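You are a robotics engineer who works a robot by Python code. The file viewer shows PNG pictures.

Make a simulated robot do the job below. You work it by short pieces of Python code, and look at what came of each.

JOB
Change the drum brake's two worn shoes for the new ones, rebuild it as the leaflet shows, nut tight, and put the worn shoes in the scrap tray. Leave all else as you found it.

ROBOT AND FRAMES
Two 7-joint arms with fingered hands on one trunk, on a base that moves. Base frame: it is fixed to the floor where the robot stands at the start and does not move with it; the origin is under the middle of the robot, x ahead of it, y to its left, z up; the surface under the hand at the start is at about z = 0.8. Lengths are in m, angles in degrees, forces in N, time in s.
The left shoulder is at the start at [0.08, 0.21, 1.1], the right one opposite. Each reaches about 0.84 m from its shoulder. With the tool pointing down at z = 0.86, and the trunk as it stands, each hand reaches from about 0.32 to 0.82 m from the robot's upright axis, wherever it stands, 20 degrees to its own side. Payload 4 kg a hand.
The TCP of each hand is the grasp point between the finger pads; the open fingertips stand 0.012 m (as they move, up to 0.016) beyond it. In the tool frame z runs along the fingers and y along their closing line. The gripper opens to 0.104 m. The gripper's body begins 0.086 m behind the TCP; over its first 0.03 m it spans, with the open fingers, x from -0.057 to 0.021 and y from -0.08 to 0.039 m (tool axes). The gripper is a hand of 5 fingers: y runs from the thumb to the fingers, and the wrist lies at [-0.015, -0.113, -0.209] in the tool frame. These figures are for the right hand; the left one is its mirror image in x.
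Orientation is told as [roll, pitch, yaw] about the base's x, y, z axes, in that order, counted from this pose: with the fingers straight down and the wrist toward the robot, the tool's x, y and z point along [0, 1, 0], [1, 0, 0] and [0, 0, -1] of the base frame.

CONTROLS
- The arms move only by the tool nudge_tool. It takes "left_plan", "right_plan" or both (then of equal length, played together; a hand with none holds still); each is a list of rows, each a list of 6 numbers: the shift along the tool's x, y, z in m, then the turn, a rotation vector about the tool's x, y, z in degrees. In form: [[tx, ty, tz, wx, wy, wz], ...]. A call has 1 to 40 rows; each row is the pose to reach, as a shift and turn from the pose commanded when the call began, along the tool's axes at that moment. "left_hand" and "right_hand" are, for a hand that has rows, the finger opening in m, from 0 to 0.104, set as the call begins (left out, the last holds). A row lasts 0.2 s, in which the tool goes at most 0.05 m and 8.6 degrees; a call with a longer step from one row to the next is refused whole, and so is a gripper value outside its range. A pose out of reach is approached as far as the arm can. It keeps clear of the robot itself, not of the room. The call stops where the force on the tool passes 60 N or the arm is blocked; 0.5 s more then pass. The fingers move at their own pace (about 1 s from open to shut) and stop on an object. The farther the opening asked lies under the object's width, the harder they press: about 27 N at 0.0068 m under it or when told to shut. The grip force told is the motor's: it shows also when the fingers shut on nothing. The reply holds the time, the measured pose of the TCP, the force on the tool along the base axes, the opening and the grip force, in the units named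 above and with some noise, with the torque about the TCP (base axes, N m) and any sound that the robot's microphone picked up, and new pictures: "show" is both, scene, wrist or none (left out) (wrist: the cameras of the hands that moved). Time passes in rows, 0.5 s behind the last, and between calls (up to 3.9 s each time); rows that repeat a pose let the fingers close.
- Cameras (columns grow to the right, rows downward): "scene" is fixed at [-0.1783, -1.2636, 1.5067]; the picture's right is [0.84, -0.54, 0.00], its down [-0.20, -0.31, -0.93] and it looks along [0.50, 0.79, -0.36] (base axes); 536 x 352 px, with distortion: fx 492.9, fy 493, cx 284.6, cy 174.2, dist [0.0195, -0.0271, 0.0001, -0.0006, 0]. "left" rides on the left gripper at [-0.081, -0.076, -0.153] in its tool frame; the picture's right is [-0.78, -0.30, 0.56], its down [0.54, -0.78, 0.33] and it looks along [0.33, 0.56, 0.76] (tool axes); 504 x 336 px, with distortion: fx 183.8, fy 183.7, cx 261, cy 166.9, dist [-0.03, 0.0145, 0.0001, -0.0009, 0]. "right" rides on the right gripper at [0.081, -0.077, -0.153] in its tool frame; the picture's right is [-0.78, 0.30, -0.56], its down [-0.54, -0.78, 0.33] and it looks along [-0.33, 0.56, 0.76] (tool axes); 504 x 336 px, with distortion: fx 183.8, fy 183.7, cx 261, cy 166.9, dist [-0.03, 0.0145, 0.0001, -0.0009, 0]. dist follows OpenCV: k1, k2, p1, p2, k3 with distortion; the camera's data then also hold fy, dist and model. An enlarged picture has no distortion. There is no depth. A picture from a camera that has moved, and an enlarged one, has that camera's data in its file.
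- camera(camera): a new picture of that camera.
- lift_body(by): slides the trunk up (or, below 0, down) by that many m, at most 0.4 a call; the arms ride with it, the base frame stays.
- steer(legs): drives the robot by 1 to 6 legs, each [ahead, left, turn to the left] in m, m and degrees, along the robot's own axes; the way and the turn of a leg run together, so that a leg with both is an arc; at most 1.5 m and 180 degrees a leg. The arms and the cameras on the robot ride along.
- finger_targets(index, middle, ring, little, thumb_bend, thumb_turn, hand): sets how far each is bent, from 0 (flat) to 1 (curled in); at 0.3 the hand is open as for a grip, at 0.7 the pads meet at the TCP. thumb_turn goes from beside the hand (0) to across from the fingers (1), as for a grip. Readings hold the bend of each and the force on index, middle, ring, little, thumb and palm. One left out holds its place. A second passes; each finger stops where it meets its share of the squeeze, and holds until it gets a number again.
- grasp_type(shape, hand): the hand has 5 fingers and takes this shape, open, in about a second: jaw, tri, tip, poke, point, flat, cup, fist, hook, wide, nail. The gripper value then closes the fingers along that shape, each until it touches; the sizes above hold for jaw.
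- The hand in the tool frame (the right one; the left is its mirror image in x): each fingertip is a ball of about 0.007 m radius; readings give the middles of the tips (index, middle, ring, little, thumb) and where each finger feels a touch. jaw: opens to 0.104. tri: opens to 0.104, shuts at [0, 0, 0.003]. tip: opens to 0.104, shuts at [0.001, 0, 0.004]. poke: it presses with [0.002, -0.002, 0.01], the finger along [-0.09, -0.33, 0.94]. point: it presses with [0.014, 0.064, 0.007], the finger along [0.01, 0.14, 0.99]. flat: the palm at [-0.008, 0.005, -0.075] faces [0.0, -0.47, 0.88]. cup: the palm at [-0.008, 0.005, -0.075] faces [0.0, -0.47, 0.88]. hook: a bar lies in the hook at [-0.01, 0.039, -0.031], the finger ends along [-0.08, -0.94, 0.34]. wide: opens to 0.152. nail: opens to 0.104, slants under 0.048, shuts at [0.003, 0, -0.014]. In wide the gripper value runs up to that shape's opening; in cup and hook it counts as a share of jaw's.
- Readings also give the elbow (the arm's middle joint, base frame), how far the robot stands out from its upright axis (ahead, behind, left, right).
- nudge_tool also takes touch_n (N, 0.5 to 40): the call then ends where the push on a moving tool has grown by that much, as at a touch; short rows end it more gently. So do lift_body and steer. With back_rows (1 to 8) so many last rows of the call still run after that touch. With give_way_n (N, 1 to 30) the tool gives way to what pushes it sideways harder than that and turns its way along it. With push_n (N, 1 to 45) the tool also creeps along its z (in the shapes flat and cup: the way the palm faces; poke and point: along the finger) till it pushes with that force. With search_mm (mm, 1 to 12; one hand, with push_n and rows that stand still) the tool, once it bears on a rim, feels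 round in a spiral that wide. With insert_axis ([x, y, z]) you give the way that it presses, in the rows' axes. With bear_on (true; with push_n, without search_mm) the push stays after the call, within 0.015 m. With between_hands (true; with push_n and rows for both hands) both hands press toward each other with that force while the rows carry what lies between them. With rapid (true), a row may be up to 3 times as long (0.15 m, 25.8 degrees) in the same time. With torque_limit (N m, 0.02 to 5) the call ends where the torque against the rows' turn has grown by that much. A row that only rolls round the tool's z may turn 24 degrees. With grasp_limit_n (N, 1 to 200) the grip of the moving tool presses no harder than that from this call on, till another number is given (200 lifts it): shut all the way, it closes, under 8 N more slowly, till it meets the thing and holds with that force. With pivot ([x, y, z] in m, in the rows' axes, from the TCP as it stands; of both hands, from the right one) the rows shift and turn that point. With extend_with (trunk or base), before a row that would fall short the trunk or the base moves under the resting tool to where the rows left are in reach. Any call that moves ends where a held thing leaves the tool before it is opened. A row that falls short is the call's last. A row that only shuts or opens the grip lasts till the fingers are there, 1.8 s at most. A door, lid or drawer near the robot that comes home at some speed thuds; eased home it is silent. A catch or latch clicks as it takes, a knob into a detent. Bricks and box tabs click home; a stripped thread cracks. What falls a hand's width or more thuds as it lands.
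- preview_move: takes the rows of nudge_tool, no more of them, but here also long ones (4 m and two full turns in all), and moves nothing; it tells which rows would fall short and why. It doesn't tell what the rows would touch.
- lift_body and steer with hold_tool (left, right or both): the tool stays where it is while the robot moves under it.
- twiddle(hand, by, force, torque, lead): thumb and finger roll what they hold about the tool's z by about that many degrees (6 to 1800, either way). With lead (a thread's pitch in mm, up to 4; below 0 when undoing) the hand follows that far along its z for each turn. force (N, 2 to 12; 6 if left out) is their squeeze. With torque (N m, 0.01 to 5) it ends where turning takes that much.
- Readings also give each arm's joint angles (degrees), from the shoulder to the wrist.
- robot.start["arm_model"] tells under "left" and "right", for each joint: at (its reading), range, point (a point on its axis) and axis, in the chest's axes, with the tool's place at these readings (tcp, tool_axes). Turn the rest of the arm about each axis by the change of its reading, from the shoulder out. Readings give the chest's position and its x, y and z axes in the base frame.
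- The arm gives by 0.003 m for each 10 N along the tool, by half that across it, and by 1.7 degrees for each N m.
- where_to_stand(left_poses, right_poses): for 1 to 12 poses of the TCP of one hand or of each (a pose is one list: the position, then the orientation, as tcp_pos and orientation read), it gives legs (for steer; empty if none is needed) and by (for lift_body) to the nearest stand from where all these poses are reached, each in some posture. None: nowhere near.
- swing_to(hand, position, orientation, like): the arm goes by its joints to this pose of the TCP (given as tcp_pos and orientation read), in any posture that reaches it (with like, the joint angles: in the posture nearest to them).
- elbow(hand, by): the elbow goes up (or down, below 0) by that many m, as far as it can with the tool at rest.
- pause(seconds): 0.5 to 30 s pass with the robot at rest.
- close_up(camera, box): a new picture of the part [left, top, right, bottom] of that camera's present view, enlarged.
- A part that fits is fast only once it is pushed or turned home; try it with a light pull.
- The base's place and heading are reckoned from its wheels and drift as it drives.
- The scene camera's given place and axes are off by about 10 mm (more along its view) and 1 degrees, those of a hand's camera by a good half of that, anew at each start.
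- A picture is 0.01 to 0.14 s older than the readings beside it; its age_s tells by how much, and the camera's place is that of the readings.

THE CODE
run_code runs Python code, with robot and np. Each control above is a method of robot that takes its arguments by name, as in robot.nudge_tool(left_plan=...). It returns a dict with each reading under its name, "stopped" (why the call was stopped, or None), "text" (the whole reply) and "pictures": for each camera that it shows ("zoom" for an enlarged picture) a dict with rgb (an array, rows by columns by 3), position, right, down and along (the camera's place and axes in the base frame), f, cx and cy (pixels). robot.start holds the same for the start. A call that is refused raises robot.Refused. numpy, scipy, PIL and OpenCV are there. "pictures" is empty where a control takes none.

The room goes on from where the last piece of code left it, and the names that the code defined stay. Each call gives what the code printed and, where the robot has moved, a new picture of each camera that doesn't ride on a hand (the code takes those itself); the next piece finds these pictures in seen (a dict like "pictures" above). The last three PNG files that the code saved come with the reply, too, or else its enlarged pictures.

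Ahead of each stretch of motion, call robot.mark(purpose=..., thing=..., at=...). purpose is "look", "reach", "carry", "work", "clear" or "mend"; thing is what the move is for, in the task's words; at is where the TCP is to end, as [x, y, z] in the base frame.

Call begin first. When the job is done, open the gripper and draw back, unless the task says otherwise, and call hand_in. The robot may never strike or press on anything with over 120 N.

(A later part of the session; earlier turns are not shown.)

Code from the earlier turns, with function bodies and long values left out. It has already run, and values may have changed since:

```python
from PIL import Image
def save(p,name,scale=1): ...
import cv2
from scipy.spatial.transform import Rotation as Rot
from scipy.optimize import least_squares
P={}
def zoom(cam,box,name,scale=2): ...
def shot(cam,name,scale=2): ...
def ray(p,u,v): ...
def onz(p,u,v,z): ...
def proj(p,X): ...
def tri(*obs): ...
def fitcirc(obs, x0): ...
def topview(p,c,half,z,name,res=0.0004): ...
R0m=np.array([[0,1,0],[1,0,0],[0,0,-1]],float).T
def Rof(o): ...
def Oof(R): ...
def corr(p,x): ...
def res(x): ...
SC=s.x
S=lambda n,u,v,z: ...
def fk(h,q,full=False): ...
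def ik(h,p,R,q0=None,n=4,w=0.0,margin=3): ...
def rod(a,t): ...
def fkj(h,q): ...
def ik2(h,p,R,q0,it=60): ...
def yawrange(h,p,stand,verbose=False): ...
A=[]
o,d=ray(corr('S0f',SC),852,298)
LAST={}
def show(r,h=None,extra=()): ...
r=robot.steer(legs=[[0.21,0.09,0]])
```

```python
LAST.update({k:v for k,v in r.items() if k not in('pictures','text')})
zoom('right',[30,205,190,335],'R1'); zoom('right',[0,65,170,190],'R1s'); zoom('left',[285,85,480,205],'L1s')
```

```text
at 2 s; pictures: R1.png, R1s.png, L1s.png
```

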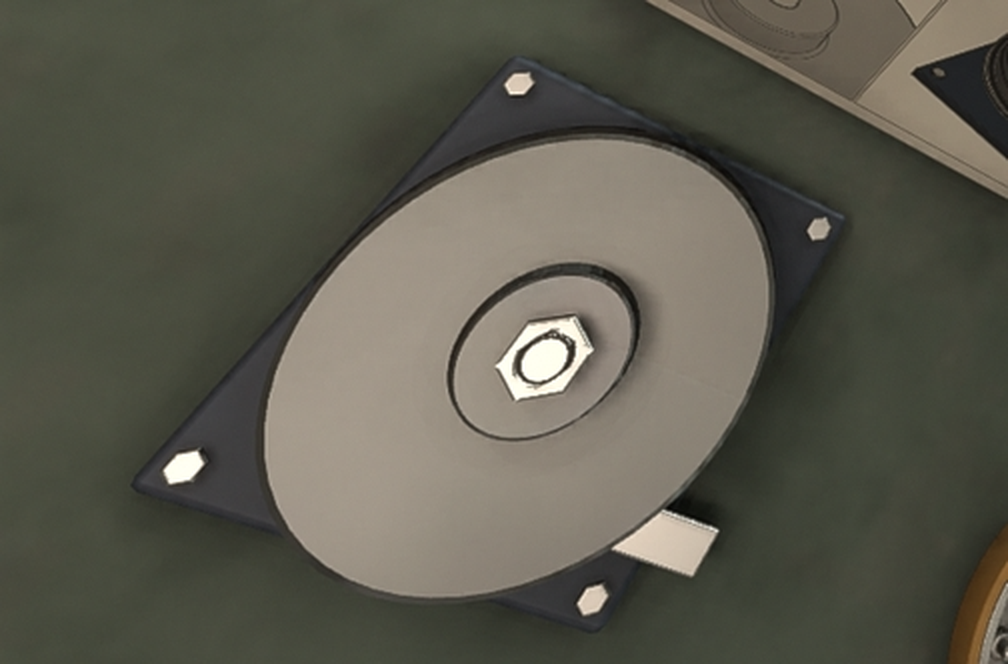

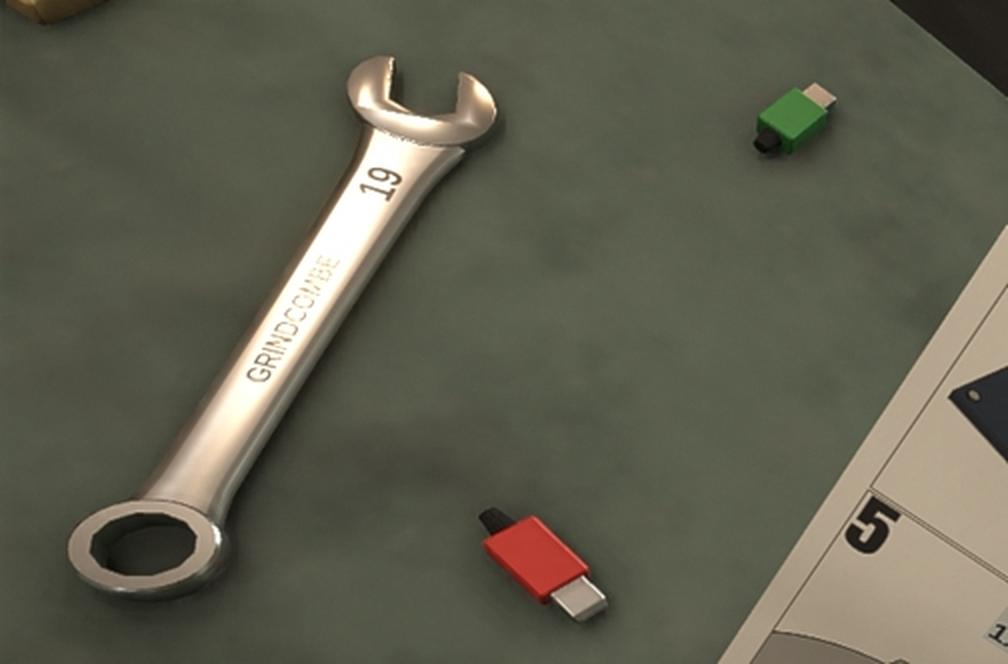

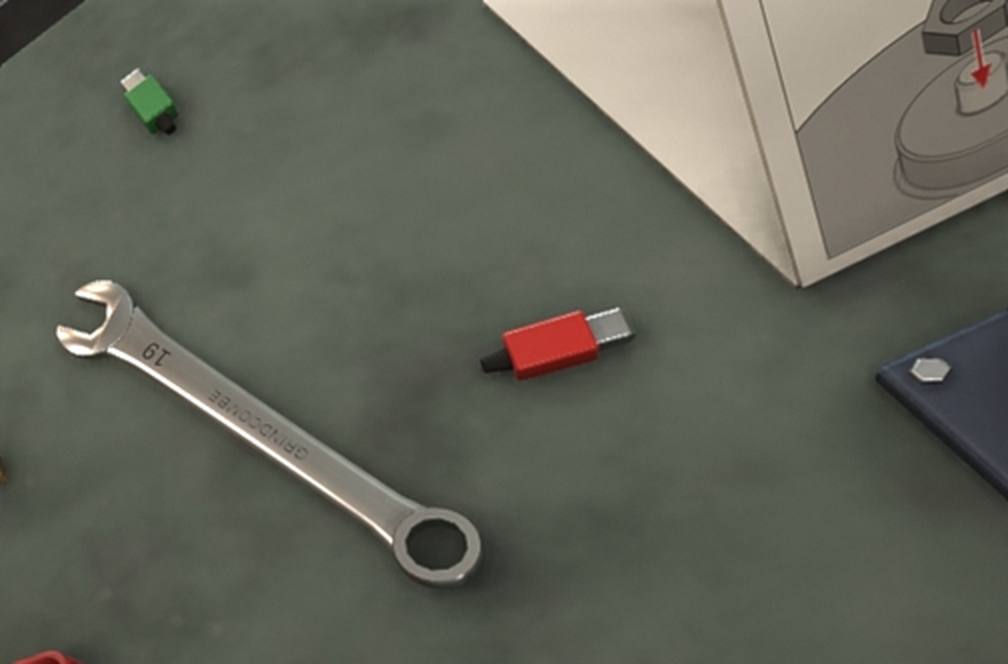

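```python
zoom('left',[200,270,290,335],'L1b'); zoom('right',[96,254,142,296],'R1n'); zoom('scene',[245,165,325,225],'S1')
```

```text
at 2 s; pictures: L1b.png, R1n.png, S1.png
```

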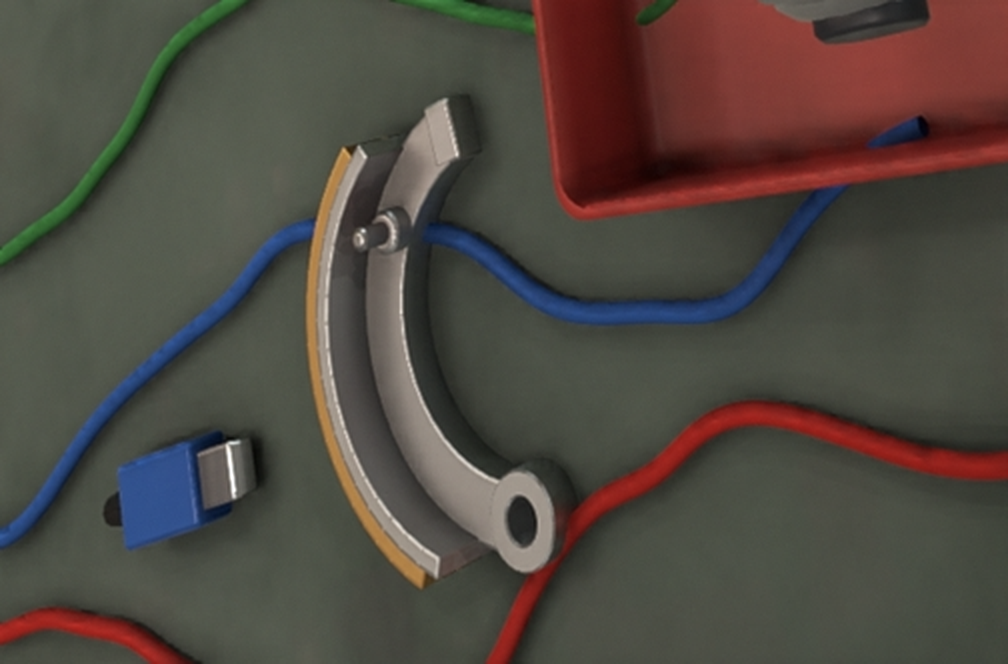

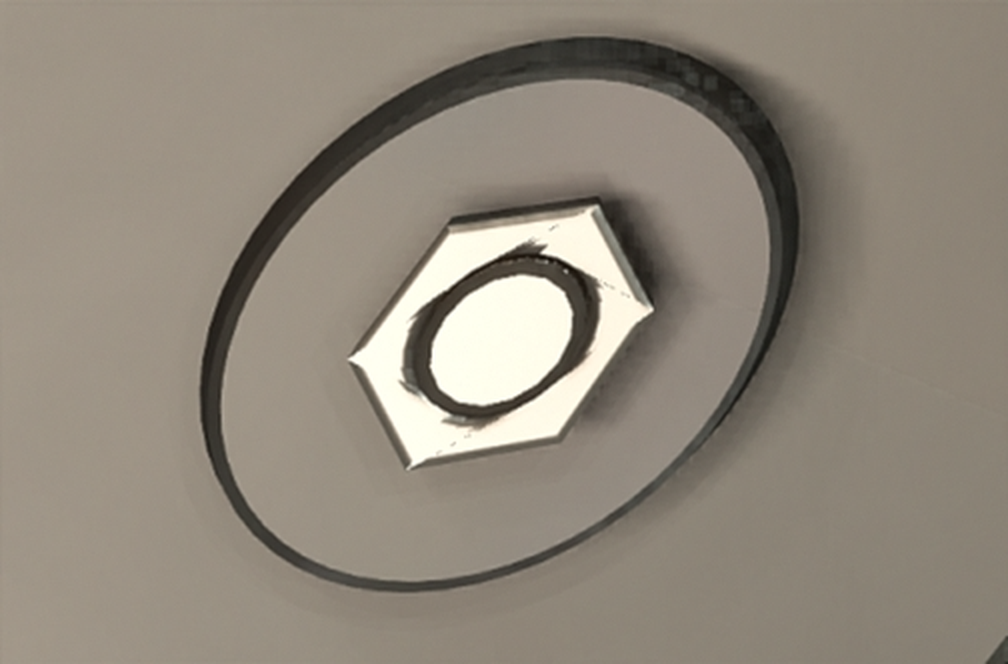

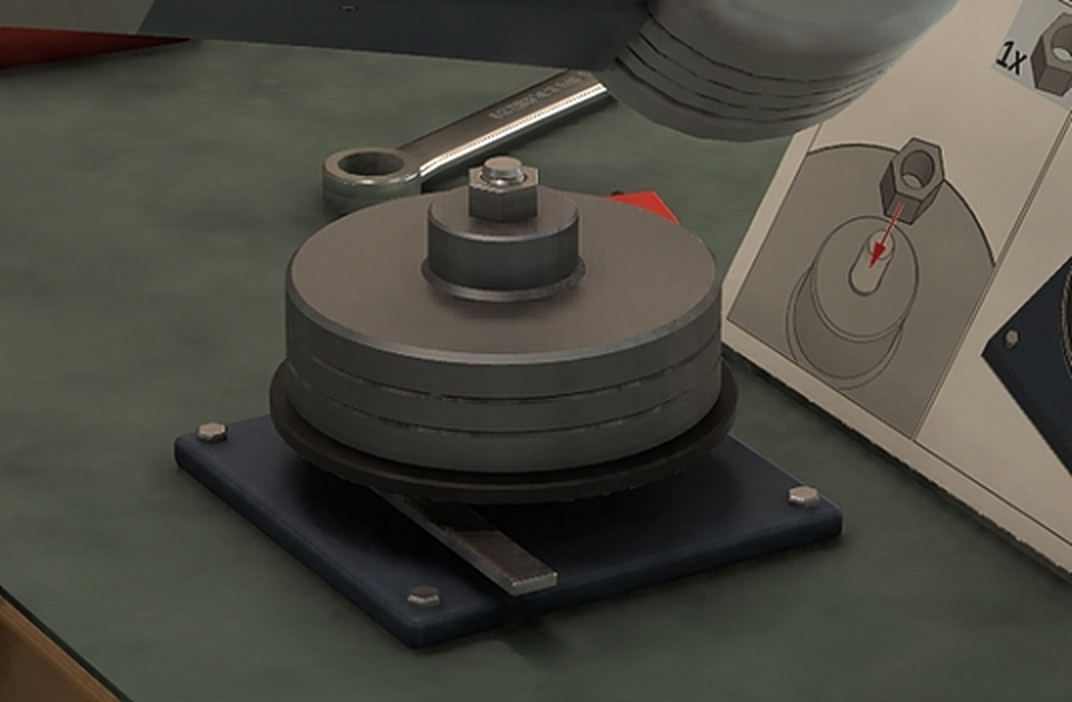

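```python
def camR(p): return np.array([p['right'],p['down'],p['along']]).T
for n,h,rd in (('R0','right',robot.start),('R1','right',LAST),('L0','left',robot.start),('L1s','left',LAST)):
    p=P[n]; Rt=Rof(rd[h+'_orientation']); 
    print(n,Rt.T@(p['position']-np.array(rd[h+'_tcp_pos'])),Rot.from_matrix(Rt.T@camR(p)).as_rotvec(degrees=True),Rot.from_matrix(R0m.T@camR(p)).as_rotvec(degrees=True),p['position'])
OBS=[]
def ob(pic,**kw):
    for k,(u,v) in kw.items(): OBS.append((pic,k,u,v))
ob('R0',stud=(567,203),bNL=(205,348),bNR=(588,568),bFR=(799,309),lv1=(686,565),lv2=(709,533),leaf=(574,37))
ob('R0n',stud=(525,318))
ob('L0',stud=(446,186),bNL=(382,583),bNR=(787,367),bFL=(196,356),lv1=(845,270),lv2=(809,246),leaf=(136,303))
ob('S1',stud=(503,163),bNL=(212,430),bNR=(423,595),bFR=(803,494),lv1=(514,586),lv2=(557,575),ring=(371,163))
ob('R1',bNL=(184,467),bNR=(592,601),bFR=(819,229),bFL=(518,84),lv1=(694,576),lv2=(718,531))
ob('R1n',stud=(502,340))
ob('R0s',ring=(319,450),jawa=(519,55),jawb=(589,85),red1=(637,521),red2=(683,509),red3=(740,571))
ob('L0s',ring=(584,477),jawa=(127,218),jawb=(160,161),red1=(722,207),red2=(710,156),red3=(811,112))
ob('R1s',ring=(143,544),jawa=(392,56),jawb=(461,72),red1=(485,542),red2=(533,516),red3=(589,568))
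ob('L1s',ring=(436,544),jawa=(57,326),jawb=(76,293),red1=(514,357),red2=(503,333),red3=(582,311),bFL=(930,369),leaf=(801,286))
ob('S0s',jawa=(545,402),jawb=(612,412))
def camof(n): return {'R':'right','L':'left','S':'scene'}[n[0]]
def grp(n):
    return (n[0],)+tuple(np.round(P[n]['position'],5))
STAND0=set(n for n in P if n[1]=='0' and n[0]!='S')
MOUNT={'right':np.zeros(6),'left':np.zeros(6),'scene':np.zeros(6)}; ST0=np.zeros(3); GN={}; PTS={}
def fix(n,mount=None,st0=None,gn=None):
    p=dict(P[n]); m=MOUNT[camof(n)] if mount is None else mount; st0=ST0 if st0 is None else st0
    Rc=camR(p); pos=np.array(p['position'])+Rc@m[:3]; Rc=Rc@Rot.from_rotvec(m[3:]).as_matrix()
    g=GN.get(grp(n),np.zeros(6)) if gn is None else gn
    pos=pos+g[:3]; Rc=Rot.from_rotvec(g[3:]).as_matrix()@Rc
    if n in STAND0:
        Rz=rod([0,0,1],st0[2]); pos=Rz@pos+[st0[0],st0[1],0]; Rc=Rz@Rc
    p['position']=pos; p['right'],p['down'],p['along']=Rc.T
    return p
EXTRA=[]
def ba(sp=0.0006,sr=0.0015,verbose=True):
    global ST0
    names=sorted(set(o[1] for o in OBS)); names=[k for k in names if len(set(grp(o[0]) for o in OBS if o[1]==k))>1]
    obs=[o for o in OBS if o[1] in names]
    pics=sorted(set(o[0] for o in obs)); gs=sorted(set(grp(n) for n in pics if n[0]!='S'))
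    for k in names:
        if k not in PTS: PTS[k]=tri(*[(fix(o[0]),o[2],o[3]) for o in obs if o[1]==k])[0]
    x0=np.r_[MOUNT['right'],MOUNT['left'],MOUNT['scene'],ST0,np.concatenate([GN.get(g,np.zeros(6)) for g in gs]),np.concatenate([PTS[k] for k in names])]
    by={n:([names.index(o[1]) for o in obs if o[0]==n],np.array([o[2:] for o in obs if o[0]==n],float)) for n in pics}
    def un(x):
        M={'right':x[:6],'left':x[6:12],'scene':x[12:18]}; G=x[21:21+6*len(gs)].reshape(-1,6); X=x[21+6*len(gs):].reshape(-1,3)
        return M,x[18:21],G,X
    def f(x):
        M,s0,G,X=un(x); out=[]
        for n in pics:
            p=fix(n,M[camof(n)],s0,G[gs.index(grp(n))] if n[0]!='S' else np.zeros(6))
            out.append(((proj(p,X[by[n][0]])-by[n][1])/1.5).ravel())
        for h in('right','left'): out+= [M[h][:3]/0.004,M[h][3:]/0.007]
        out+=[M['scene'][:3]/0.012,M['scene'][3:]/0.017,s0/np.array([0.004,0.004,0.005]),(G[:,:3]/sp).ravel(),(G[:,3:]/sr).ravel()]
        D=dict(zip(names,X))
        for e in EXTRA: out.append(np.atleast_1d(e(D,M)))
        return np.concatenate(out)
    s=least_squares(f,x0,x_scale=0.001,loss='soft_l1',f_scale=2)
    M,s0,G,X=un(s.x); MOUNT.update({k:v.copy() for k,v in M.items()}); ST0=s0.copy()
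    for g,v in zip(gs,G): GN[g]=v.copy()
    for k,v in zip(names,X): PTS[k]=v.copy()
    C=np.linalg.inv(s.jac.T@s.jac); sd=np.sqrt(np.diag(C)); _,_,_,SX=un(sd)
    if verbose:
        for h in MOUNT: print(h,MOUNT[h][:3]*1000,np.degrees(MOUNT[h][3:]))
        print('st0',ST0,'cost',s.cost,'n',len(s.fun))
        for k,v,e in zip(names,X,SX): print(k,v,(e*1000).round(1))
        for n in pics:
            e=proj(fix(n),X[by[n][0]])-by[n][1]; bad=[(names[i],d.round(1)) for i,d in zip(by[n][0],e) if np.abs(d).max()>3]
            if bad: print('  big',n,bad)
EXTRA.append(lambda D,M: np.array([D[k][2]-D['bNL'][2] for k in('bNR','bFR','bFL')])/0.0002)
EXTRA.append(lambda D,M: ((D['bNL']+D['bNR']+D['bFR']+D['bFL'])/4-D['stud'])[:2]/0.0002)
ba()
```

```text
R0 [ 0.0805 -0.076  -0.1534] [-38.7532  38.6004 143.5629] [-38.6816  38.3412 143.5978] [ 0.4827 -0.0803  1.2521]
R1 [ 0.0798 -0.0756 -0.1538] [-38.6681  38.5988 143.6133] [-38.7311  38.1563 143.7068] [0.6917 0.009  1.2518]
L0 [-0.0819 -0.0746 -0.1525] [ -38.6272  -38.4553 -143.4318] [ -38.556   -38.4737 -143.5729] [0.4215 0.153  1.2285]
L1s [-0.0814 -0.0774 -0.1524] [ -38.5249  -38.5644 -143.6704] [ -38.3684  -38.1929 -143.6312] [0.63   0.2413 1.2286]
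right [-0.9524  1.8438 -2.3223] [ 0.5312  0.0048 -0.2146]
left [ 0.2593 -2.0149  1.3976] [0.0326 0.3099 0.2209]
scene [ 4.6556 -2.1458  5.4853] [-0.3752  0.9487  0.3515]
st0 [-0.007  -0.0017 -0.0017] cost 24.792752400616344 n 164
bFL [0.7178 0.0554 0.7998] [3.2 3.1 4.5]
bFR [ 0.7121 -0.0685  0.7997] [3.2 3.2 4.5]
bNL [0.5941 0.0613 0.7997] [3.1 3.1 4.5]
bNR [ 0.5879 -0.0625  0.7997] [3.1 3.2 4.5]
jawa [0.9428 0.2985 0.7929] [4.2 4.  5. ]
jawb [0.9538 0.2802 0.7932] [4.3 3.9 5. ]
leaf [0.7652 0.0565 0.7917] [3.3 3.2 4.7]
lv1 [ 0.6017 -0.0874  0.8087] [3.1 3.3 4.5]
lv2 [ 0.6149 -0.0878  0.8086] [3.1 3.3 4.5]
red1 [0.7894 0.1458 0.798 ] [3.4 3.3 4.7]
red2 [0.8049 0.1406 0.7988] [3.4 3.3 4.7]
red3 [0.7968 0.1145 0.7982] [3.4 3.2 4.7]
ring [0.7419 0.2109 0.7992] [3.3 3.4 4.7]
stud [ 0.6529 -0.0036  0.8922] [3.1 3.1 4. ]
  big L1s [('red1', array([ 2. , 10.6]))]
at 2 s; pictures: none, as the robot has not moved
```

```python
OBS[:]=[o for o in OBS if not(o[0]=='L1s' and o[1]=='red1')]
from scipy.spatial.transform import Slerp
CMD={'right':[np.array([0.7673,-0.071,1.098]),Rof([0,0.25,-0.05])],'left':[np.array([0.7062,0.3238,1.0758]),Rof([0,0.2,0])]}
LOG=[]
def meas(h,r=None):
    r=r or LAST; return np.array(r[h+'_tcp_pos']),Rof(r[h+'_orientation'])
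def asR(o):
    if o is None: return None
    if np.isscalar(o): return Rof([0,0,o])
    o=np.array(o,float); return o if o.shape==(3,3) else Rof(o)
def sample(h,wps,v=0.04,w=7.0,rad=0.04,n=None,ease=True):
    """wps: list of (pos, orientation or None). Returns poses, with rounded corners and eased ends"""
    p0,Ra=CMD[h]; ps=[p0]; Rs=[Ra]
    for p,o in wps:
        ps.append(np.array(p,float)); Rs.append(Rs[-1] if o is None else asR(o))
    Q=[ps[0]]; RV=[Rs[0]]
    for i in range(1,len(ps)):
        dr=Rot.from_matrix(Rs[i]@Rs[i-1].T).as_rotvec()
        m=max(4,int(max(np.linalg.norm(ps[i]-ps[i-1])/0.001,np.degrees(np.linalg.norm(dr))/(w/v*0.001))))
        for t in np.arange(1,m+1)/m:
            Q.append(ps[i-1]+(ps[i]-ps[i-1])*t); RV.append(Rot.from_rotvec(dr*t).as_matrix()@Rs[i-1])
    Q=np.array(Q); RV=np.array(RV); N=len(Q); k=int(rad/0.001)
    if len(ps)>2 and k>0:
        Q2=Q.copy(); R2=RV.copy()
        for i in range(N):
            kk=min(k,i,N-1-i)
            Q2[i]=Q[i-kk:i+kk+1].mean(0); U,_,V=np.linalg.svd(RV[i-kk:i+kk+1].mean(0)); R2[i]=U@V
        Q,RV=Q2,R2
    rr=Rot.from_matrix(RV)
    ds=np.maximum(np.linalg.norm(np.diff(Q,axis=0),axis=1)/v,np.degrees((rr[1:]*rr[:-1].inv()).magnitude())/w)+1e-9
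    s=np.r_[0,np.cumsum(ds)]; L=s[-1]
    if n is None: n=int(np.ceil(L))+(2 if ease else 0)
    n=max(n,1)
    wts=np.ones(n)
    if ease and n>=5: wts[0]=wts[-1]=0.3; wts[1]=wts[-2]=0.7
    elif ease and n>=3: wts[0]=wts[-1]=0.5
    t=np.minimum(np.cumsum(wts)/wts.sum()*L,L)
    sl=Slerp(s,rr)
    return [(np.array([np.interp(x,s,Q[:,j]) for j in range(3)]),sl(x).as_matrix()) for x in t]
def rows(h,poses):
    p0,Ra=CMD[h]
    return [[float(x) for x in np.r_[Ra.T@(p-p0),Rot.from_matrix(Ra.T@R).as_rotvec(degrees=True)]] for p,R in poses]
def play(plans,grip=None,hold=0,quiet=False,**kw):
    n=max(len(v) for v in plans.values())+hold
    for h in plans: plans[h]=plans[h]+[plans[h][-1]]*(n-len(plans[h]))
    a={h+'_plan':rows(h,v) for h,v in plans.items()}
    for h,g in (grip or {}).items():
        if g is not None: a[h+'_hand']=float(g)
    r=robot.nudge_tool(**a,**kw)
    LAST.update({k:v for k,v in r.items() if k not in('pictures','text')})
    for h,v in plans.items():
        free=r['stopped'] is None and not any(k in kw for k in('push_n','give_way_n'))
        CMD[h]=[v[-1][0].copy(),v[-1][1].copy()] if free else [meas(h)[0],v[-1][1].copy() if np.degrees(Rot.from_matrix(meas(h)[1]@v[-1][1].T).magnitude())<0.8 else meas(h)[1]]
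        LOG.append((h,CMD[h][0].copy(),CMD[h][1].copy(),meas(h),r['stopped']))
        if not quiet:
            show(r,h); print('    meas-cmd mm',((meas(h)[0]-CMD[h][0])*1000).round(1),'deg',Rot.from_matrix(meas(h)[1]@CMD[h][1].T).as_rotvec(degrees=True).round(2),'q',r[h+'_joint angles'],'chest z',r['chest position'][2])
    return r
def go(h,wps,grip=None,v=0.04,w=7.0,rad=0.04,n=None,ease=True,hold=0,**kw):
    return play({h:sample(h,wps,v,w,rad,n,ease)},{h:grip},hold,**kw)
def prev(h,wps,**kw):
    ps=sample(h,wps,**kw); r=robot.preview_move(**{h+'_plan':rows(h,ps)}); print(len(ps),'rows:',r['text']); return r
def mark(purpose,thing,at): robot.mark(purpose=purpose,thing=thing,at=[float(x) for x in at])
def zat(cam,X,half,name,scale=2):
    """enlarged picture around world point X, half-width in px of the plain picture"""
    p=dict(robot.camera(camera=cam)['pictures'][cam]); P['%s_tmp'%cam[0].upper()]=p
    u,v=proj(fix('%s_tmp'%cam[0].upper()),X)[0]; W,H=(536,352) if cam=='scene' else (504,336)
    hv=half*H/W; u=np.clip(u,half,W-half); v=np.clip(v,hv,H-hv)
    return zoom(cam,[u-half,v-hv,u+half,v+hv],name,scale)
prev('right',[([0.655,-0.003,0.97],27)])
mark('reach','nut',[0.655,-0.003,0.878])
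r=robot.grasp_type(shape='tip',hand='right'); print(r['right_fingertips'],r['right_tcp_pos'],r['right_orientation'])
r=go('right',[([0.655,-0.003,0.97],27)],grip=0.036); print(r['right_fingertips'])
shot('right','R2f'); zat('right',[0.655,0,0.84],90,'R2'); zat('scene',[0.655,0,0.9],45,'S2')
```

```text
7 rows: every row is in reach
right fingertips at the last pose, as now bent (base frame): [[0.702, 0.027, 0.968], [0.71, 0.013, 0.967], [0.718, -0.003, 0.971], [0.723, -0.017, 0.99], [0.6, -0.031, 0.969]]
[[-0.0002, 0.058, 0.0028], [-0.0094, -0.0041, -0.0429], [-0.0252, -0.0066, -0.0523], [-0.0359, -0.0085, -0.0554], [-0.0001, -0.0588, 0.0024]] [0.7664, -0.0732, 1.0989] [-0.1, 0.2, -0.1]
t 5.7 stopped: None
  right pos [0.6538, -0.0033, 0.9722] ori [-0.1, -0.1, 26.7] F [0.1, 0.4, 0.2] M [-0.05, -0.01, 0.02] gap 0.0331 grip 0.1 ff [0.0, 0.1, 0.0, 0.1, 0.0, 0.0]
  + right joints allow a turn about the tool's z of [100.0, -160.0]
    meas-cmd mm [-1.2 -0.3  2.2] deg [-0.04 -0.13 -0.3 ] q [36.6, 72.6, -56.8, 116.0, 60.7, -98.4, 35.7] chest z 1.101
[[0.0004, 0.0252, 0.0044], [-0.0091, -0.0034, -0.0482], [-0.0242, -0.0073, -0.0549], [-0.0366, -0.0081, -0.0626], [-0.0002, -0.0247, 0.0025]]
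at 6 s; pictures: scene, R2f.png, R2.png, S2.png
```

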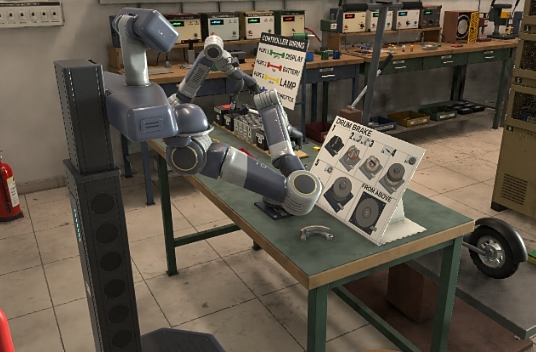

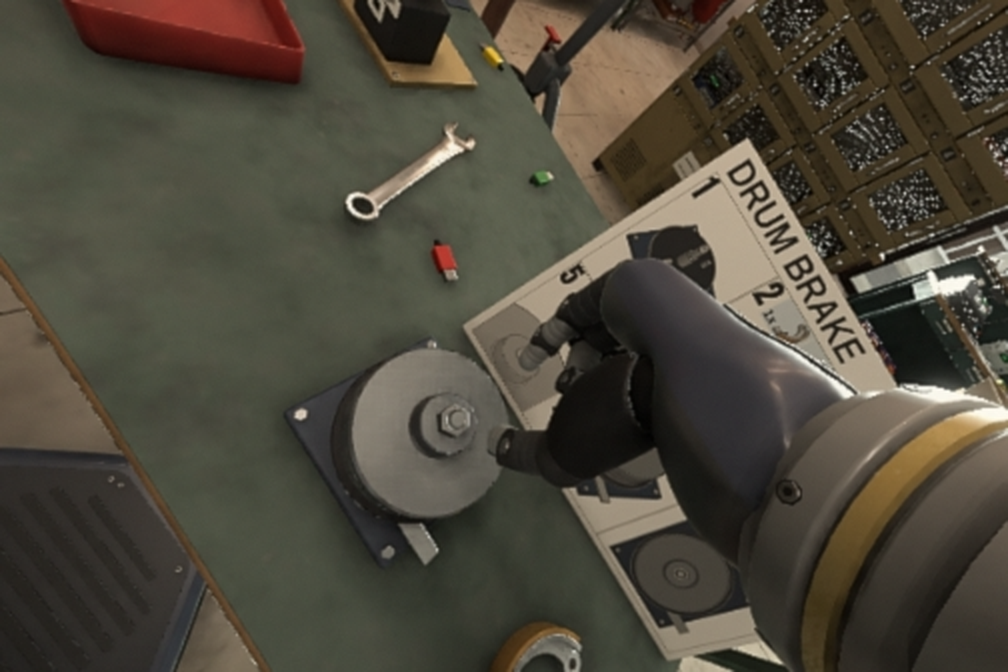

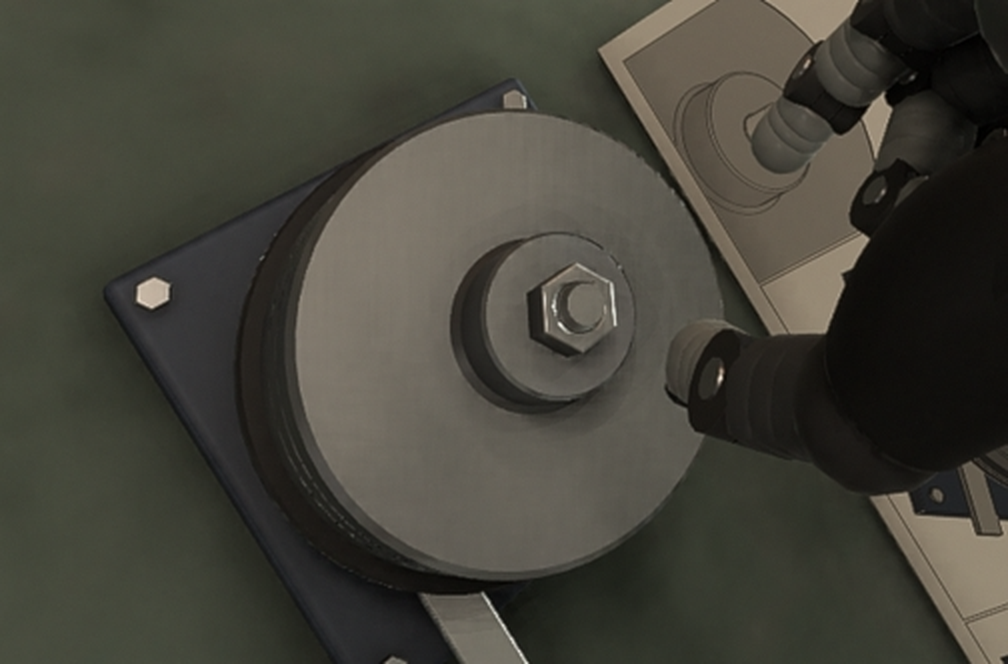

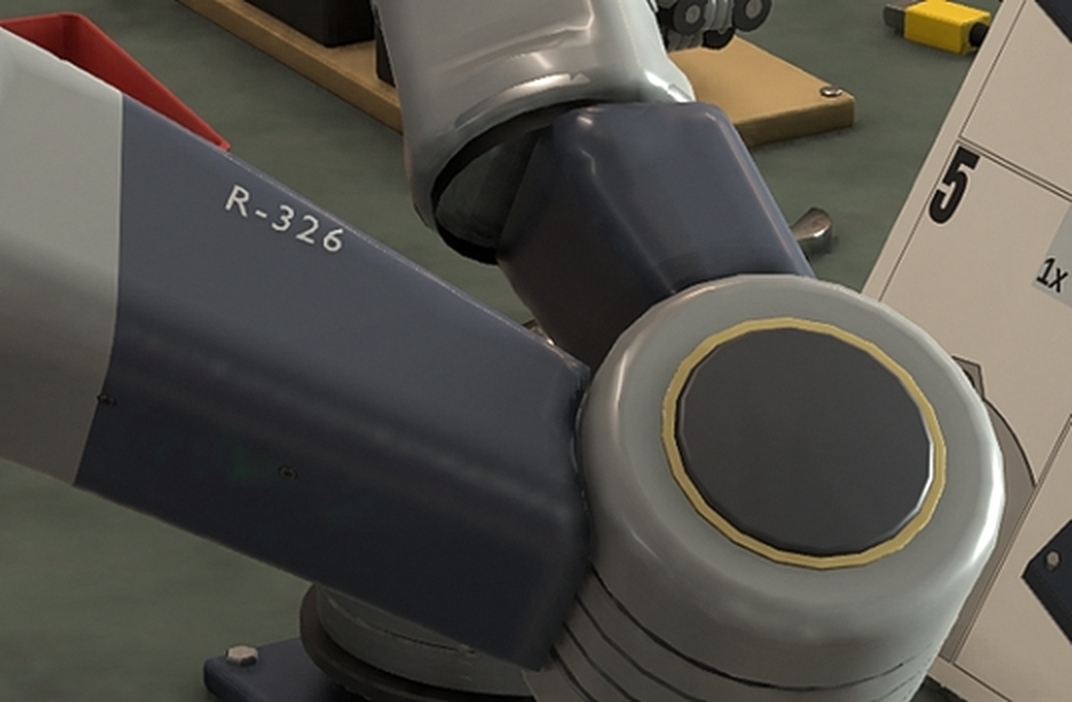

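```python
print(LAST['right_elbow'])
zoom('right',[160,50,300,150],'R2s'); zoom('right',[130,160,260,300],'R2b')
def draw(name,pts,out='a',col=(0,255,0),circ=None,lines=None):
    p=fix(name); s=p['scale']; im=Image.fromarray(np.asarray(p['rgb']).astype(np.uint8)); im=np.array(im.resize((int(im.width*s),int(im.height*s)),Image.LANCZOS))
    for i,X in enumerate(pts):
        u,v=proj(p,X)[0]; cv2.drawMarker(im,(int(round(u)),int(round(v))),col,cv2.MARKER_CROSS,9,1)
    for L in (lines or []):
        uv=proj(p,np.array(L)); cv2.polylines(im,[np.round(uv*16).astype(np.int32)],False,col,1,cv2.LINE_AA,4)
    Image.fromarray(im).save(out+'.png')
def circ(c,r,n=None,N=60):
    t=np.linspace(0,2*np.pi,N)
    if n is None: a,b=np.array([1.,0,0]),np.array([0,1.,0])
    else:
        n=n/np.linalg.norm(n); a=np.cross(n,[0.1,0.3,1]); a/=np.linalg.norm(a); b=np.cross(n,a)
    return np.array(c)+r*(np.cos(t)[:,None]*a+np.sin(t)[:,None]*b)
def tips(h,r=None):
    r=r or LAST; p,R=meas(h,r); return p+np.array(r[h+'_fingertips'])@R.T
zoom('right',[232,160,300,240],'R2t')
T=tips('right'); cp=fix('R2t')['position']
draw('R2t',[T[0],T[4]],'a',lines=[circ(T[0],0.007,T[0]-cp),circ(T[4],0.007,T[4]-cp)])
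```

```text
[0.5037, -0.3031, 1.0009]
at 6 s; pictures: R2b.png, R2t.png, a.png
```

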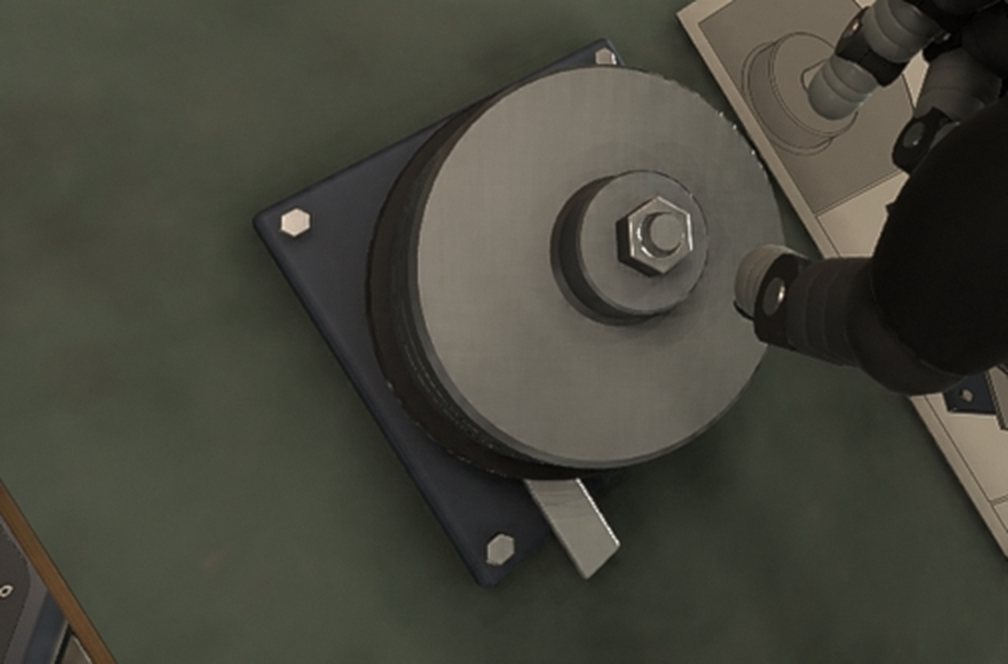

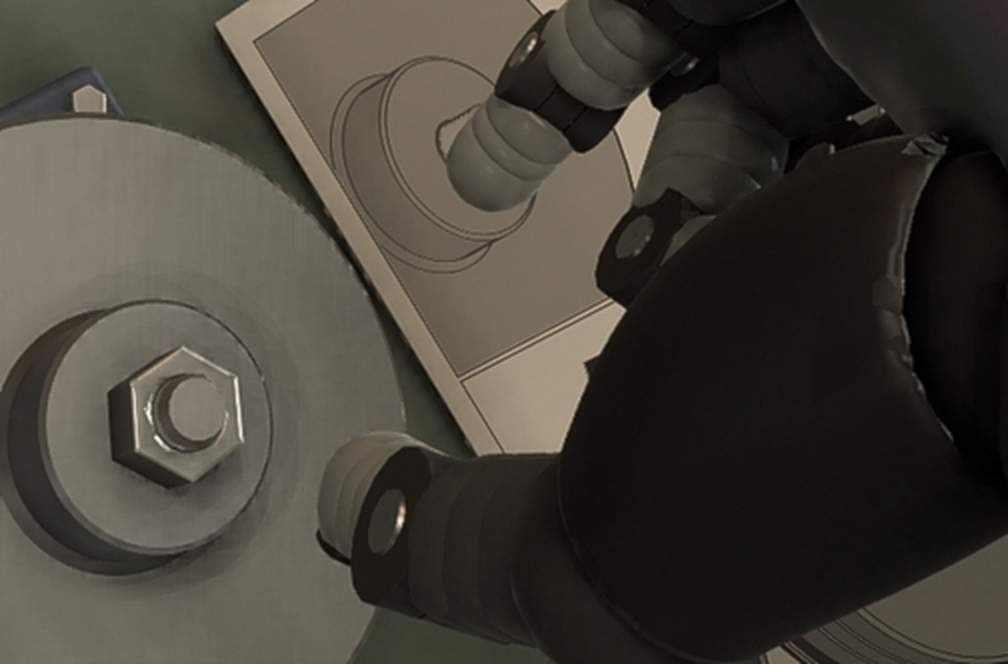

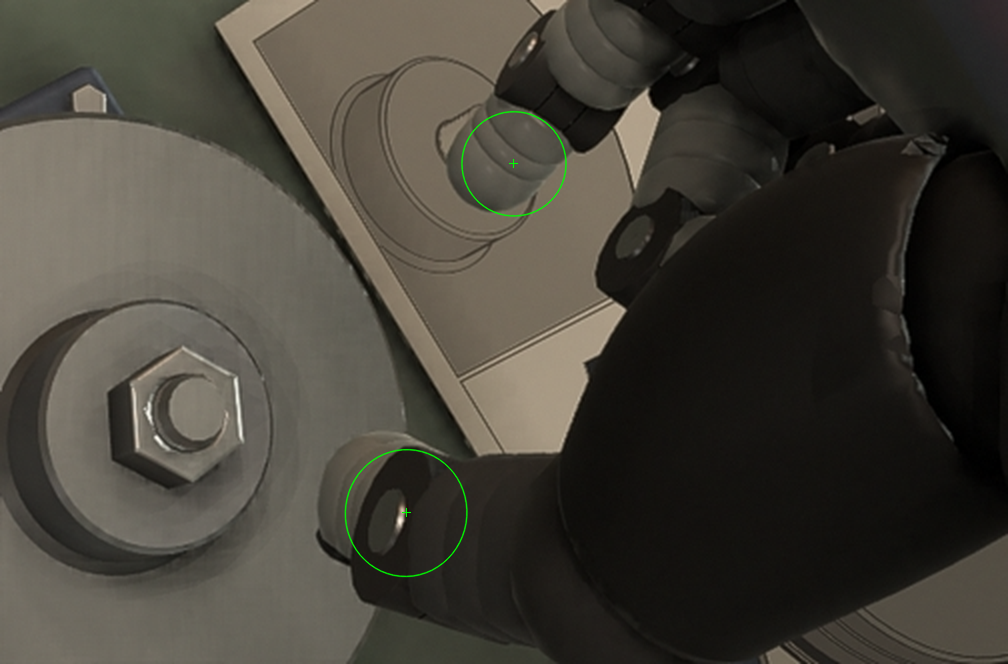

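```python
print(Rot.from_matrix(camR(P['R1'])@camR(P['R0']).T).as_rotvec(degrees=True),Rot.from_matrix(camR(P['L1s'])@camR(P['L0']).T).as_rotvec(degrees=True))
p=P['R2']; pt,Rt=meas('right'); print(Rt.T@(p['position']-pt),Rot.from_matrix(Rt.T@camR(p)).as_rotvec(degrees=True))
pt,Rt=CMD['right']; print(Rt.T@(p['position']-pt),Rot.from_matrix(Rt.T@camR(p)).as_rotvec(degrees=True))
print(P['R2f']['position'],P['R2']['position'],P['R2t']['position'])
print(robot.camera(camera='left')['pictures']['left']['position'],P['L1s']['position'],LAST['left_tcp_pos'],LAST['left_orientation'])
Image.open('R2s.png').save('a.png')
```

```text
[-0.0298  0.1188 -0.1131] [-0.0747  0.2403 -0.0225]
[ 0.08   -0.0778 -0.1507] [-38.5532  38.5132 143.6137]
[ 0.0809 -0.0789 -0.1526] [-38.8596  38.5539 143.8203]
[0.548  0.0333 1.1226] [0.548  0.0333 1.1226] [0.548  0.0333 1.1226]
[0.6295 0.2417 1.2289] [0.63   0.2413 1.2286] [0.7037, 0.3224, 1.0764] [0.0, 0.2, -0.1]
at 6 s; pictures: a.png
```

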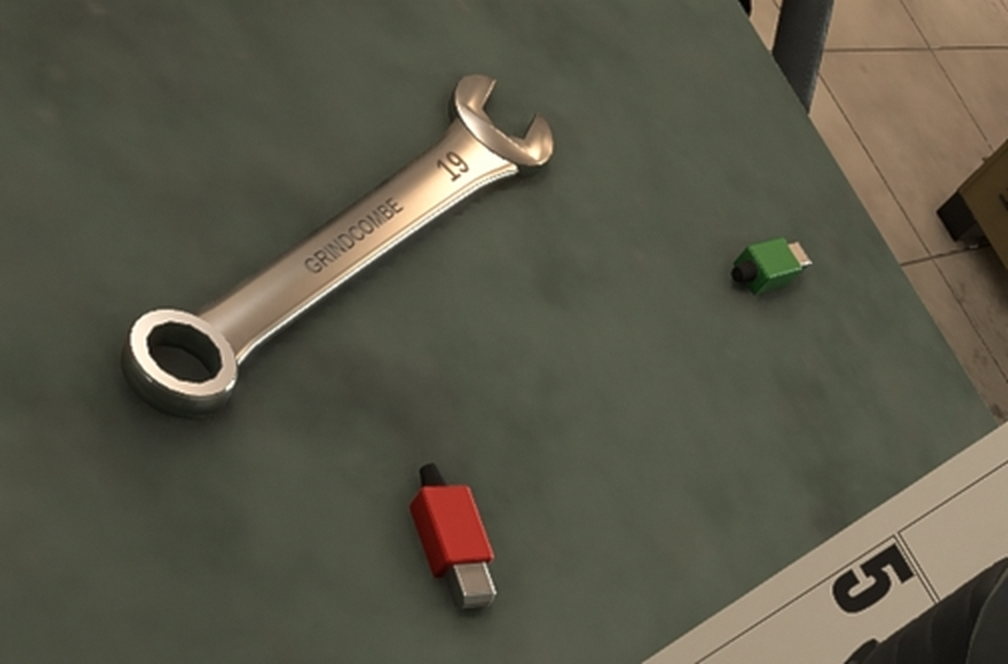

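```python
NOMp={'right':np.array([0.0808,-0.0765,-0.1528]),'left':np.array([-0.0808,-0.0765,-0.1528])}
NOMR={'right':Rot.from_rotvec([-38.63,38.55,143.58],degrees=True).as_matrix(),'left':Rot.from_rotvec([-38.63,-38.55,-143.58],degrees=True).as_matrix()}
def tcp_of(p,h):
    Rt=camR(p)@NOMR[h].T; return np.array(p['position'])-Rt@NOMp[h],Rt
def tcpcam(h): return tcp_of(robot.camera(camera=h)['pictures'][h],h)
TOBS=[]
def tipres(D,M):
    out=[]
    for n,X,u,v,s in TOBS:
        h=camof(n); pt,Rt=tcp_of(P[n],h)
        out+=list((proj(fix(n,M[h],np.zeros(3),np.zeros(6)),pt+Rt@np.array(X))[0]-[u,v])/s)
    return np.array(out)
EXTRA.append(tipres)
TOBS.append(('R2t',LAST['right_fingertips'][0],494,164,5)); TOBS.append(('R2t',LAST['right_fingertips'][4],382,496,8))
ob('R2b',bNL=(295,222),bNR=(500,549),lv1=(588,579),lv2=(620,545),leaf=(677,14))
ob('R2t',stud=(197,410),leaf=(216,25))
ob('R2s',ring=(184,352),jawa=(495,81),jawb=(536,113),red1=(421,488),red2=(468,485),red3=(494,558))
ba(sp=0.0004,sr=0.0008)
print(tcpcam('right')[0],Oof(tcpcam('right')[1]))
def fitcirc2(obs,x0): return fitcirc([(fix(n),pts) for n,pts in obs],x0)
print('hub top',fitcirc2([('R0',[(481,215),(550,162),(641,235),(572,286),(505,263)]),('L0',[(368,240),(420,276),(500,252),(531,200),(490,162)]),('R1n',[(220,400),(300,195),(580,80),(770,240),(690,450),(420,580)]),('R2t',[(47,420),(80,335),(160,302),(271,420),(160,549),(80,510)])],[.66,0,.87,.02]))
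print('drum top',fitcirc2([('R0',[(308,230),(345,142),(500,81),(650,111),(764,265),(720,385),(570,434),(400,385)]),('L0',[(240,295),(290,190),(540,92),(660,125),(702,205),(640,325),(420,423),(280,385)]),('R1',[(265,440),(340,265),(600,139),(770,290),(690,485),(430,597)])],[.66,0,.85,.06]))
```

```text
right [ 0.295   3.494  -7.1946] [ 0.4475  0.0464 -0.0497]
left [-0.3427 -2.2556 -3.3202] [0.1638 0.384  0.3434]
scene [-2.132  -7.101  14.0216] [-0.3518  1.0933  0.4384]
st0 [-0.0057 -0.0004 -0.0015] cost 20.360752315117573 n 198
bFL [0.7143 0.0551 0.8073] [1.5 1.  2.3]
bFR [ 0.7081 -0.0678  0.8072] [1.3 0.9 2.3]
bNL [0.5916 0.0615 0.8072] [1.4 0.9 2.3]
bNR [ 0.585  -0.0614  0.8072] [1.2 0.9 2.3]
jawa [0.9382 0.2955 0.8006] [2.6 1.9 2.5]
jawb [0.949  0.2775 0.8009] [2.6 1.9 2.5]
leaf [0.7614 0.056  0.7992] [1.6 1.1 2.4]
lv1 [ 0.5986 -0.0861  0.816 ] [1.2 0.9 2.3]
lv2 [ 0.6118 -0.0865  0.8159] [1.2 0.9 2.3]
red1 [0.7849 0.1445 0.8059] [1.8 1.2 2.4]
red2 [0.8009 0.1395 0.8065] [1.8 1.2 2.4]
red3 [0.7929 0.1135 0.806 ] [1.8 1.2 2.4]
ring [0.7386 0.2094 0.8068] [1.9 1.3 2.3]
stud [ 0.6497 -0.0032  0.8989] [1.3 0.8 2.1]
[ 0.6528 -0.0046  0.9699] [-0.0487 -0.0576 26.6991]
hub top (array([ 0.6499, -0.003 ,  0.8849,  0.0204]), np.float64(0.0010208122172026338))
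drum top (array([ 0.6501, -0.0035,  0.8671,  0.0598]), np.float64(0.0016629157476027515))
at 6 s; pictures: none, as the robot has not moved
```

```python
CMD['right']=[np.array([0.6531,-0.0042,0.9703]),Rof([-0.04,-0.04,26.7])]
r=go('right',[([0.6497,-0.003,0.915],27)],v=0.025)
print(tcpcam('right')[0],Oof(tcpcam('right')[1]),r['right_fingertips'])
zat('right',[0.63,0,0.84],100,'R3b'); zoom('right',[222,155,290,235],'R3t')
T=tips('right'); pt,Rt=tcpcam('right'); T=pt+np.array(r['right_fingertips'])@Rt.T; cp=fix('R3t')['position']
draw('R3t',[T[0],T[4],PTS['stud']],'a',lines=[circ(T[0],0.007,T[0]-cp),circ(T[4],0.007,T[4]-cp),circ([0.6499,-0.003,0.8849],0.0204)])
```

```text
t 7.0 stopped: None
  right pos [0.6513, -0.0036, 0.9163] ori [0.0, 0.0, 27.2] F [0.9, -0.7, -0.8] M [0.0, -0.01, 0.0] gap 0.0331 grip 0.0 ff [0.0, 0.0, 0.0, 0.1, 0.0, 0.1]
  + right joints allow a turn about the tool's z of [130.0, -200.0]
    meas-cmd mm [ 1.6 -0.6  1.3] deg [0.  0.  0.2] q [40.8, 64.1, -65.7, 118.6, 52.5, -92.3, 33.4] chest z 1.101
[ 0.6506 -0.0048  0.9153] [-0.074   0.0654 27.0918] [[0.0004, 0.0252, 0.0044], [-0.0092, -0.0037, -0.047], [-0.0242, -0.0073, -0.0549], [-0.0366, -0.0081, -0.0626], [-0.0002, -0.0247, 0.0025]]
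at 7 s; pictures: scene, R3b.png, R3t.png, a.png
```

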